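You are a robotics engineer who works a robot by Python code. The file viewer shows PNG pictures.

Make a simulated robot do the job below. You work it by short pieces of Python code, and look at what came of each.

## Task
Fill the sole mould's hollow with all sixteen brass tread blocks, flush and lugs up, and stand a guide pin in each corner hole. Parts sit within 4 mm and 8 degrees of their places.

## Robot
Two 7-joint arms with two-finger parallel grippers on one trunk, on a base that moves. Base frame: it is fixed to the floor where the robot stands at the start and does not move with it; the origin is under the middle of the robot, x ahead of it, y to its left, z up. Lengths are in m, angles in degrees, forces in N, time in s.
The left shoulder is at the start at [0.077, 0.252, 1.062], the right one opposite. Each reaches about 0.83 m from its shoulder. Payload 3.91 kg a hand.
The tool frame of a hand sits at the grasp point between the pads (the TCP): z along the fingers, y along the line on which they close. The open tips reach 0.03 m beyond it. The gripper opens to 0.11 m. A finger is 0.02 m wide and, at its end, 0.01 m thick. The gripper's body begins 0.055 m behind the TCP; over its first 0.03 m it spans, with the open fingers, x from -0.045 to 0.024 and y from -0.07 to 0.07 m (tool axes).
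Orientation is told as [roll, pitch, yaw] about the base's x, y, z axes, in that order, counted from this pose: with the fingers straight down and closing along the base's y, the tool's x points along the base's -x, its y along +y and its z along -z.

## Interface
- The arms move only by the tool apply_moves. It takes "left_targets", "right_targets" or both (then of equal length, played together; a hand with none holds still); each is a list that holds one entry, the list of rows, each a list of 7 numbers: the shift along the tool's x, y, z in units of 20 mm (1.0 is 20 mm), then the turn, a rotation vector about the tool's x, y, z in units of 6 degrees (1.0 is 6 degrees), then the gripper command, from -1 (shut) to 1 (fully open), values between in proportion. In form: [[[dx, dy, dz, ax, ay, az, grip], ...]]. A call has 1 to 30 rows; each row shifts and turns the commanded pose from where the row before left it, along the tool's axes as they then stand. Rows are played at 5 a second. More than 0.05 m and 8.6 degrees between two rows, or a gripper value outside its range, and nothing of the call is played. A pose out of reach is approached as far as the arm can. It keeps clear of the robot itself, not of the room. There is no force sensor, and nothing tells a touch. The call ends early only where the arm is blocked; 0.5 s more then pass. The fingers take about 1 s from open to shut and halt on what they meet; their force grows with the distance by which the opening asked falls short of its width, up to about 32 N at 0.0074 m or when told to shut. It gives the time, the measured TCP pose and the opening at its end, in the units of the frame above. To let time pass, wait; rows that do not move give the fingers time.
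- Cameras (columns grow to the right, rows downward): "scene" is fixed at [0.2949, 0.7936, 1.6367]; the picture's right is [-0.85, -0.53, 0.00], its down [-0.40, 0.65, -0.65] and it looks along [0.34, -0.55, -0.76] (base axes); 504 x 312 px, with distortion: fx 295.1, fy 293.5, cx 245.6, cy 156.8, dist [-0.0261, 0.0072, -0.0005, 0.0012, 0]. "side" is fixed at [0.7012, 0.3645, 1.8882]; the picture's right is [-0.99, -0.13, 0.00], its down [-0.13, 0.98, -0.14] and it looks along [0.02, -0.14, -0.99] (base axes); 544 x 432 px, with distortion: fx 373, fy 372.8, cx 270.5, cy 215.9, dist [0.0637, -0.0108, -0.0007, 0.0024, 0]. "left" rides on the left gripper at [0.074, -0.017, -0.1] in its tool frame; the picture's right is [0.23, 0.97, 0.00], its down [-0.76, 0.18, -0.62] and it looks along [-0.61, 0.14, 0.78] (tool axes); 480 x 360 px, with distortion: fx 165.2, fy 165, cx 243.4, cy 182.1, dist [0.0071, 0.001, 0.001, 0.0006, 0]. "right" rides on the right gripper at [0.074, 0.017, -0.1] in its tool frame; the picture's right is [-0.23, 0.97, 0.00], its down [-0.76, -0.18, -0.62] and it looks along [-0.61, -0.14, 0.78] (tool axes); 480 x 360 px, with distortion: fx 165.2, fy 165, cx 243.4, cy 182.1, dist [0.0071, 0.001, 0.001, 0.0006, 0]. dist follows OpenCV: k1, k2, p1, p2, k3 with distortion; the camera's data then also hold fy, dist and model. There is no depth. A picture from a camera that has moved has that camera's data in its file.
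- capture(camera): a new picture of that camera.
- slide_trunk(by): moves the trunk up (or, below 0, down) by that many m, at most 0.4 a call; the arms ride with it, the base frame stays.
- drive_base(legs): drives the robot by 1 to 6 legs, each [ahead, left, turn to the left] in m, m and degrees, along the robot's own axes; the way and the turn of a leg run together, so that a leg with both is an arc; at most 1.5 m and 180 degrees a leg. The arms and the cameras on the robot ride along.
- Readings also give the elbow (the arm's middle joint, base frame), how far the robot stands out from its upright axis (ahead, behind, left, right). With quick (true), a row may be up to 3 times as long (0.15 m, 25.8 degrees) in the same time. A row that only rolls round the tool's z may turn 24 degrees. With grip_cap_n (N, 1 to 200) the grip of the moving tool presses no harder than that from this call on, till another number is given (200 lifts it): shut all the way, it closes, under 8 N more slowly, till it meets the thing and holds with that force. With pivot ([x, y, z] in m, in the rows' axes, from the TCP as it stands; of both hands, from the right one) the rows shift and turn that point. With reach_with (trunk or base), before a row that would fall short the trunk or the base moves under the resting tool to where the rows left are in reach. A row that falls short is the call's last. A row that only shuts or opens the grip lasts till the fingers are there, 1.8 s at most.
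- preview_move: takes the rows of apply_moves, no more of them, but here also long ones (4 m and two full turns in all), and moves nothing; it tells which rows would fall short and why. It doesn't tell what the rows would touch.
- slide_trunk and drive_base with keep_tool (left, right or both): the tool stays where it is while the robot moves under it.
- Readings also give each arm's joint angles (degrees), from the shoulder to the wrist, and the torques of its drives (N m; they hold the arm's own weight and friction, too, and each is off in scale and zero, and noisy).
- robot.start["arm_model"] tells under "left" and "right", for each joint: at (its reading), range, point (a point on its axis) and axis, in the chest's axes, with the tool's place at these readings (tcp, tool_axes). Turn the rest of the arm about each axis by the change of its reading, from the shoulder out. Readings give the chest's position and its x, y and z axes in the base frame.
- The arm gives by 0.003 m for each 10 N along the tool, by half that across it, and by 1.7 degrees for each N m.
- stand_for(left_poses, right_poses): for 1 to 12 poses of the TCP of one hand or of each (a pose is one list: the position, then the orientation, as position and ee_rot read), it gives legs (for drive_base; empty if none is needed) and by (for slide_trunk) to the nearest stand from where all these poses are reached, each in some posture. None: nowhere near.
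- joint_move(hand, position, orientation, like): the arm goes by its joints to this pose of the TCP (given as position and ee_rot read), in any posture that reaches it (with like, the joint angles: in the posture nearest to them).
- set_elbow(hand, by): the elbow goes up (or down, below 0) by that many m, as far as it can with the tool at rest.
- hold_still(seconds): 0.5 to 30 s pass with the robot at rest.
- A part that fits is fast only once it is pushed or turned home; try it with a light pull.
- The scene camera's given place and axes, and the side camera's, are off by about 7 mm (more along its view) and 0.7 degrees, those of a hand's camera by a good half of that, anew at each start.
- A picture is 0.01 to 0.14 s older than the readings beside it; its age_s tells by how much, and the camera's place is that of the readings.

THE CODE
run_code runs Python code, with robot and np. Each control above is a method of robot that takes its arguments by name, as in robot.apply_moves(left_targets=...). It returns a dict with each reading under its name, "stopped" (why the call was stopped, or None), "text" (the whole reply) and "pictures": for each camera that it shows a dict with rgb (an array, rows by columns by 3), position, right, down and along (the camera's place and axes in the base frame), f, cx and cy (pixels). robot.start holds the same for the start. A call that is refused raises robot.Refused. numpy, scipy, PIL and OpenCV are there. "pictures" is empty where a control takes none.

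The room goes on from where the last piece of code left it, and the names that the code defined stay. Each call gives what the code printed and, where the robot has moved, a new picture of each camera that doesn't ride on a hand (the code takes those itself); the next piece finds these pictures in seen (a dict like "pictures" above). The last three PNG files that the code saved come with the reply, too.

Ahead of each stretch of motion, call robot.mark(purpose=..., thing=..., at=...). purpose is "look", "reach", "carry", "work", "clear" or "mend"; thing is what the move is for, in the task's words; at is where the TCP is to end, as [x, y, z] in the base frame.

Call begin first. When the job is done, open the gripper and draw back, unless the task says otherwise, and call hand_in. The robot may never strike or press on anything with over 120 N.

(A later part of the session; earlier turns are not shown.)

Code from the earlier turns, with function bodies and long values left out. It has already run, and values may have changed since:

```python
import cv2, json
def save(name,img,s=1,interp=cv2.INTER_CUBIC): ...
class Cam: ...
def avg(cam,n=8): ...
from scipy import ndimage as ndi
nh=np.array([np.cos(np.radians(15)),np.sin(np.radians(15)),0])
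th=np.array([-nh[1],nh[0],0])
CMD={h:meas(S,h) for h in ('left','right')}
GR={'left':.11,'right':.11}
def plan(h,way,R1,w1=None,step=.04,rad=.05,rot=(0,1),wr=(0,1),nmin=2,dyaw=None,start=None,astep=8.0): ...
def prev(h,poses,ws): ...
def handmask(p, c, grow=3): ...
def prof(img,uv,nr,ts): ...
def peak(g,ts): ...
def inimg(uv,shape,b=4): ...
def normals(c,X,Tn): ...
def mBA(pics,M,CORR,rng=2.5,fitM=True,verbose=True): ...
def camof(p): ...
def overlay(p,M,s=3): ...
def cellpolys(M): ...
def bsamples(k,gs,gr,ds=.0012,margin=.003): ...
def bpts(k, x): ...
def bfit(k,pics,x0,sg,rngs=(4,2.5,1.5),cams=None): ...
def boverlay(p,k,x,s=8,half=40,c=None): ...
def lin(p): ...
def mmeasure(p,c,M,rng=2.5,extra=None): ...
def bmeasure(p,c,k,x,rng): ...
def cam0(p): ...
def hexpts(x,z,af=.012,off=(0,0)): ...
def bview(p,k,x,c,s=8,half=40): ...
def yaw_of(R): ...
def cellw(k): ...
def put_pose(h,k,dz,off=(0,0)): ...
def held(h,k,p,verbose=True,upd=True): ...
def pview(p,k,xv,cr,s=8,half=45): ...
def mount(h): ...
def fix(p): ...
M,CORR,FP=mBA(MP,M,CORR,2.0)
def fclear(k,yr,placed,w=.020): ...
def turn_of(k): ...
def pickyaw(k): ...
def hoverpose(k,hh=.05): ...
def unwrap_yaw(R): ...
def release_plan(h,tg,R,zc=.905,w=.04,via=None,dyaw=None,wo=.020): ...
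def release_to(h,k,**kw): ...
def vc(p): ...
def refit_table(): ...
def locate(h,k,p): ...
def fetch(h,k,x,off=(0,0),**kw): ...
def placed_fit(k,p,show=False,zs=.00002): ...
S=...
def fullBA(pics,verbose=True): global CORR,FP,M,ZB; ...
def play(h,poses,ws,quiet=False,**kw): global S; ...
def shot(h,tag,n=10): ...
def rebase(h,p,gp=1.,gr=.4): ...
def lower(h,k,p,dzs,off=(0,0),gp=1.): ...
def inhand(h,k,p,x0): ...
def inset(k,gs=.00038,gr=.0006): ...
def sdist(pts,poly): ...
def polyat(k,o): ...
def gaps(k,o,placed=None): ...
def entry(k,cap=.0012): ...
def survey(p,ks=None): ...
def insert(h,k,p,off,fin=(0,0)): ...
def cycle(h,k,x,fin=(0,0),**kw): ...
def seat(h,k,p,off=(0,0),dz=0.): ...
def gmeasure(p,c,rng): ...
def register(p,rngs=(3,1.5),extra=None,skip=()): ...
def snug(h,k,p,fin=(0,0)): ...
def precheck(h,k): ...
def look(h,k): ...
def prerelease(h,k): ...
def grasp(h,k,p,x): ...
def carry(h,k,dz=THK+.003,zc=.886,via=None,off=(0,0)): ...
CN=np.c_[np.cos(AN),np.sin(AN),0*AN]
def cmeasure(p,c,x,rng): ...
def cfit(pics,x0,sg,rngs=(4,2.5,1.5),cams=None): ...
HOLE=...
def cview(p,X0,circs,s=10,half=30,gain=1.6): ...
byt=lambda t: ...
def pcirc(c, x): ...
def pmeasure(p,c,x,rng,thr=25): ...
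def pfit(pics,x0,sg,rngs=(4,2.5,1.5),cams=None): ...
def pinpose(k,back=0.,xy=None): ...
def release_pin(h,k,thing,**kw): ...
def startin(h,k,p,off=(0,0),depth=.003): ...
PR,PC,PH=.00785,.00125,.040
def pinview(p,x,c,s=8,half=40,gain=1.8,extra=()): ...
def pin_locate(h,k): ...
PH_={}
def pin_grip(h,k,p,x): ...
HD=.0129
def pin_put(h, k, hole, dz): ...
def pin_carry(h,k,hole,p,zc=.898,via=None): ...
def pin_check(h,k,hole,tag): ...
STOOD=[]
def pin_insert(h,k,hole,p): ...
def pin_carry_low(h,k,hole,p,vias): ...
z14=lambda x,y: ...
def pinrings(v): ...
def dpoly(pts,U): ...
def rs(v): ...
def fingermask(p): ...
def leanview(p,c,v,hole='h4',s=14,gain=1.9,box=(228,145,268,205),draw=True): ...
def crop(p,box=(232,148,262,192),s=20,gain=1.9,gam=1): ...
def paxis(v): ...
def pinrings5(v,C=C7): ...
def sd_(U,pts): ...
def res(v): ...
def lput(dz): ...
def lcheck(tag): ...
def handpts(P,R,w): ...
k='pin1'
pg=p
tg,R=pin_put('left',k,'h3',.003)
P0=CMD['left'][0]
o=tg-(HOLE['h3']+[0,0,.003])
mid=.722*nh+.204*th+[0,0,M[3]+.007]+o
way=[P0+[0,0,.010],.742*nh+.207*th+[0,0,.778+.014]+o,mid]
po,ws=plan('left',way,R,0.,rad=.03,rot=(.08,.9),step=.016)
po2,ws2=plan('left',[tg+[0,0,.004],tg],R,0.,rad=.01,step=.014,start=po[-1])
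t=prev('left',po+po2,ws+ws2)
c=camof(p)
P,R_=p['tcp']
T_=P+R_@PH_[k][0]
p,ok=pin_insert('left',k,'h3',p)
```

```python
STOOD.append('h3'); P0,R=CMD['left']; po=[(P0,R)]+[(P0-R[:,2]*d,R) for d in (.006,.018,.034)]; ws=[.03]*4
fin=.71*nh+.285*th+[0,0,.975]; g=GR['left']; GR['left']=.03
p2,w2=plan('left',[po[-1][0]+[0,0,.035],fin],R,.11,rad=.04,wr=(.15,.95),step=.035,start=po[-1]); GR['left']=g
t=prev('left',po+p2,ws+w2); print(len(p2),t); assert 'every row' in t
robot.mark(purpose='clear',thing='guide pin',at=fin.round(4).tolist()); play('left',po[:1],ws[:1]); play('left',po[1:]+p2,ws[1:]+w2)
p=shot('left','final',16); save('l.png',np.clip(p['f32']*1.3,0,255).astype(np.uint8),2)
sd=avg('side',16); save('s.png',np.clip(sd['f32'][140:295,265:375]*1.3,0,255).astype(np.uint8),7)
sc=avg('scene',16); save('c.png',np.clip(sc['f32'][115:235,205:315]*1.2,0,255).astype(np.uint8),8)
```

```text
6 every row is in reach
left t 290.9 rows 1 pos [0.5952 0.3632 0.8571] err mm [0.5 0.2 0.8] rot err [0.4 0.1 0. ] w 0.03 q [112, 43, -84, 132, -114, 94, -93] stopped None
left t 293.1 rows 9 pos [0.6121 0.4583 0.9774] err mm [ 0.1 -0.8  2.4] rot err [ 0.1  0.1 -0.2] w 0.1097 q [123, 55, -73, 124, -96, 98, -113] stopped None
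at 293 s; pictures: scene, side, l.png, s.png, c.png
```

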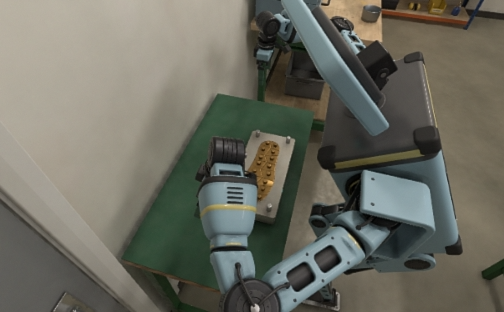

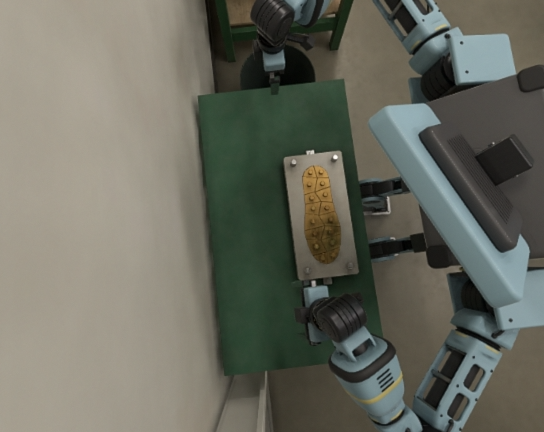

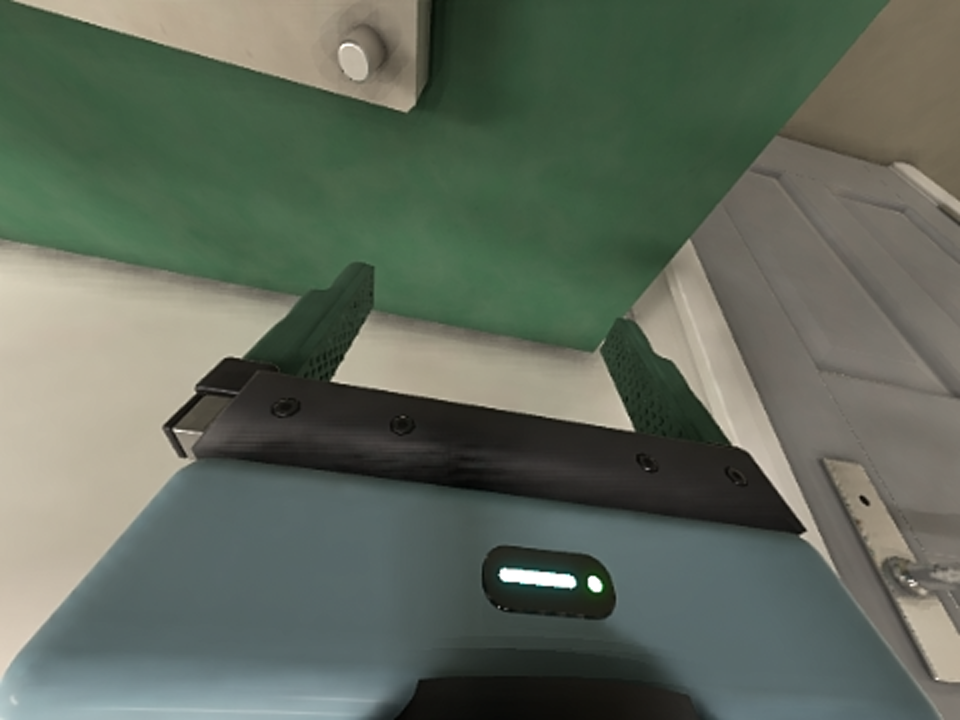

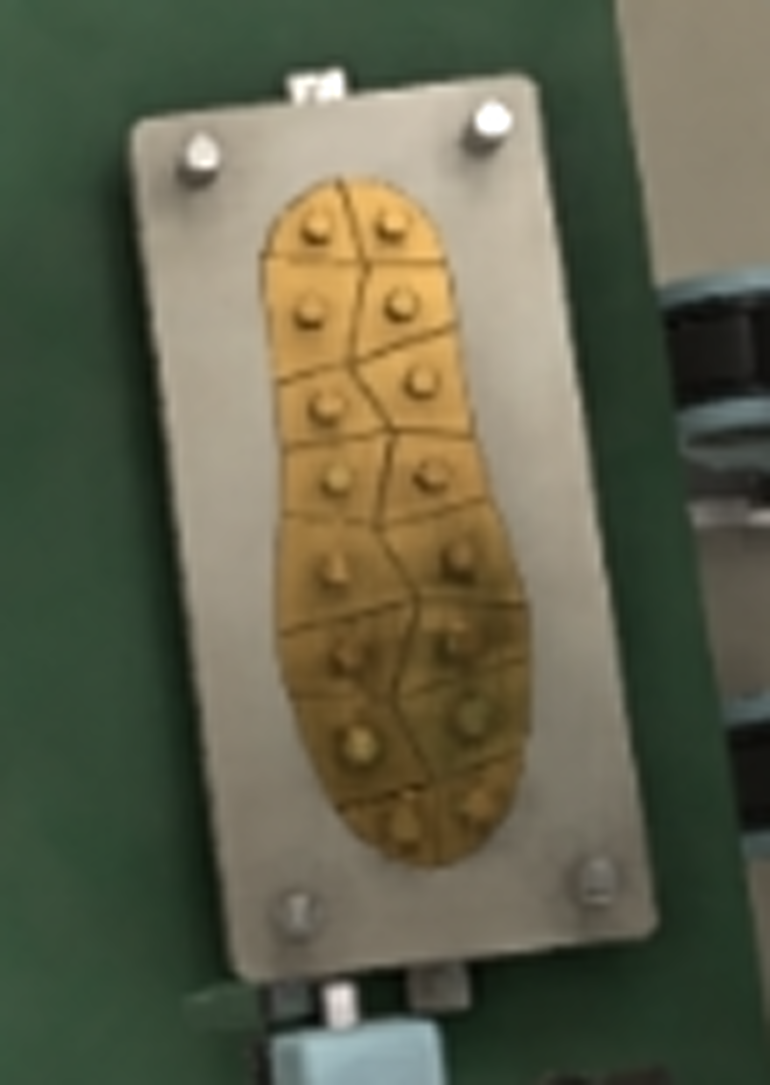

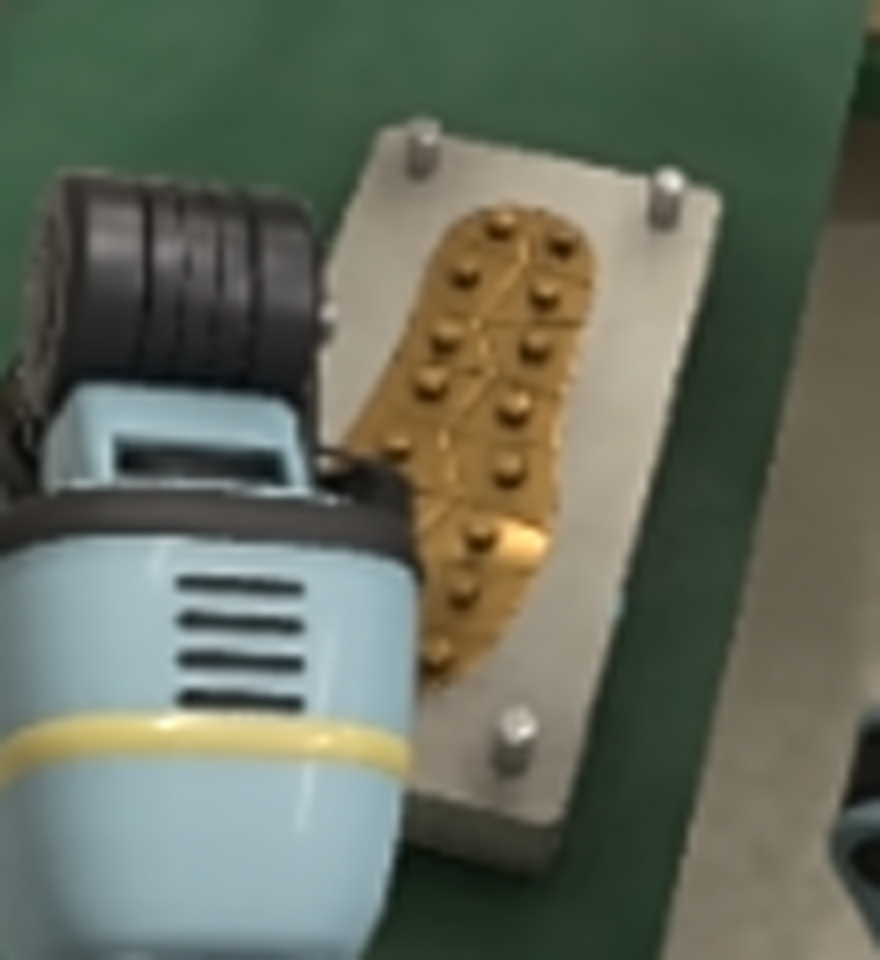

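```python
cE=Cam(sc); st=robot.start['pictures']['scene']['rgb'].astype(np.float32)
tiles=[]
for hh in ('h1','h2','h4'):
    u=cE.proj(HOLE[hh][None])[0]; x0,y0=(u.round().astype(int)-[9,12])
    W_=st[y0+6:y0+19,x0+3:x0+16].mean(2); wg=np.clip(np.median(W_)*.7-W_,0,None); lab,nl=ndi.label(wg>0); j=lab[6,6] or np.argmax(np.bincount(lab.ravel())[1:])+1; wg=wg*(lab==j)
    yy,xx=np.mgrid[y0+6:y0+19,x0+3:x0+16]; off=np.array([(wg*xx).sum(),(wg*yy).sum()])/wg.sum()-u; print(hh,'hole offset px',off.round(2))
    im=cv2.resize(np.clip(sc['f32'][y0:y0+20,x0:x0+18]*1.2,0,255).astype(np.uint8),None,fx=22,fy=22,interpolation=cv2.INTER_CUBIC)
    for Q,col in [(HOLE[hh]+M[7]*CN,(255,255,0)),(HOLE[hh]+[0,0,PH-HD]+(PR-PC/2)*CN,(255,0,0))]:
        for q in (cE.proj(Q)+off-[x0,y0]+.5)*22-.5: cv2.circle(im,(int(round(q[0])),int(round(q[1]))),1,col,-1)
    tiles.append(im)
save('c.png',np.hstack(tiles))
p['tcpv']=p['tcp']; c=camof(p); save('h.png',pinview(p,np.r_[HOLE['h3']+[0,0,PH-HD],PR,PC],c,s=10,half=26,gain=1.3,extra=[(c.proj(HOLE['h3']+M[7]*CN),(255,255,0))]))
print(S['left_width'],S['right_width'],S['left_position'],S['right_position'])
```

```text
h1 hole offset px [-2.82 -2.36]
h2 hole offset px [-4.8  -5.24]
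h4 hole offset px [-3.14  4.27]
0.1097 0.1096 [0.6121, 0.4583, 0.9774] [0.7742, -0.146, 0.9706]
at 293 s; pictures: c.png, h.png
```

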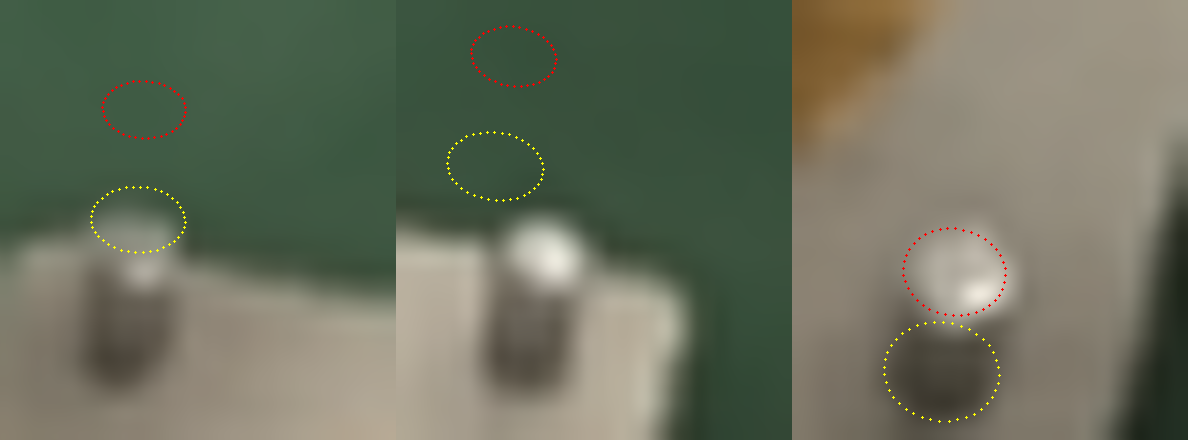

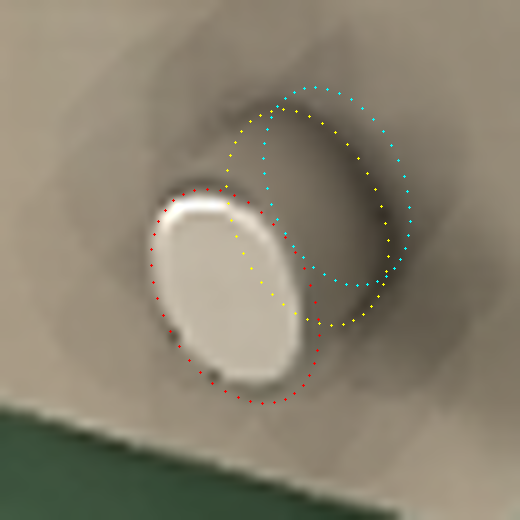

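Request:
hand_in()

```text
Handed in.
```

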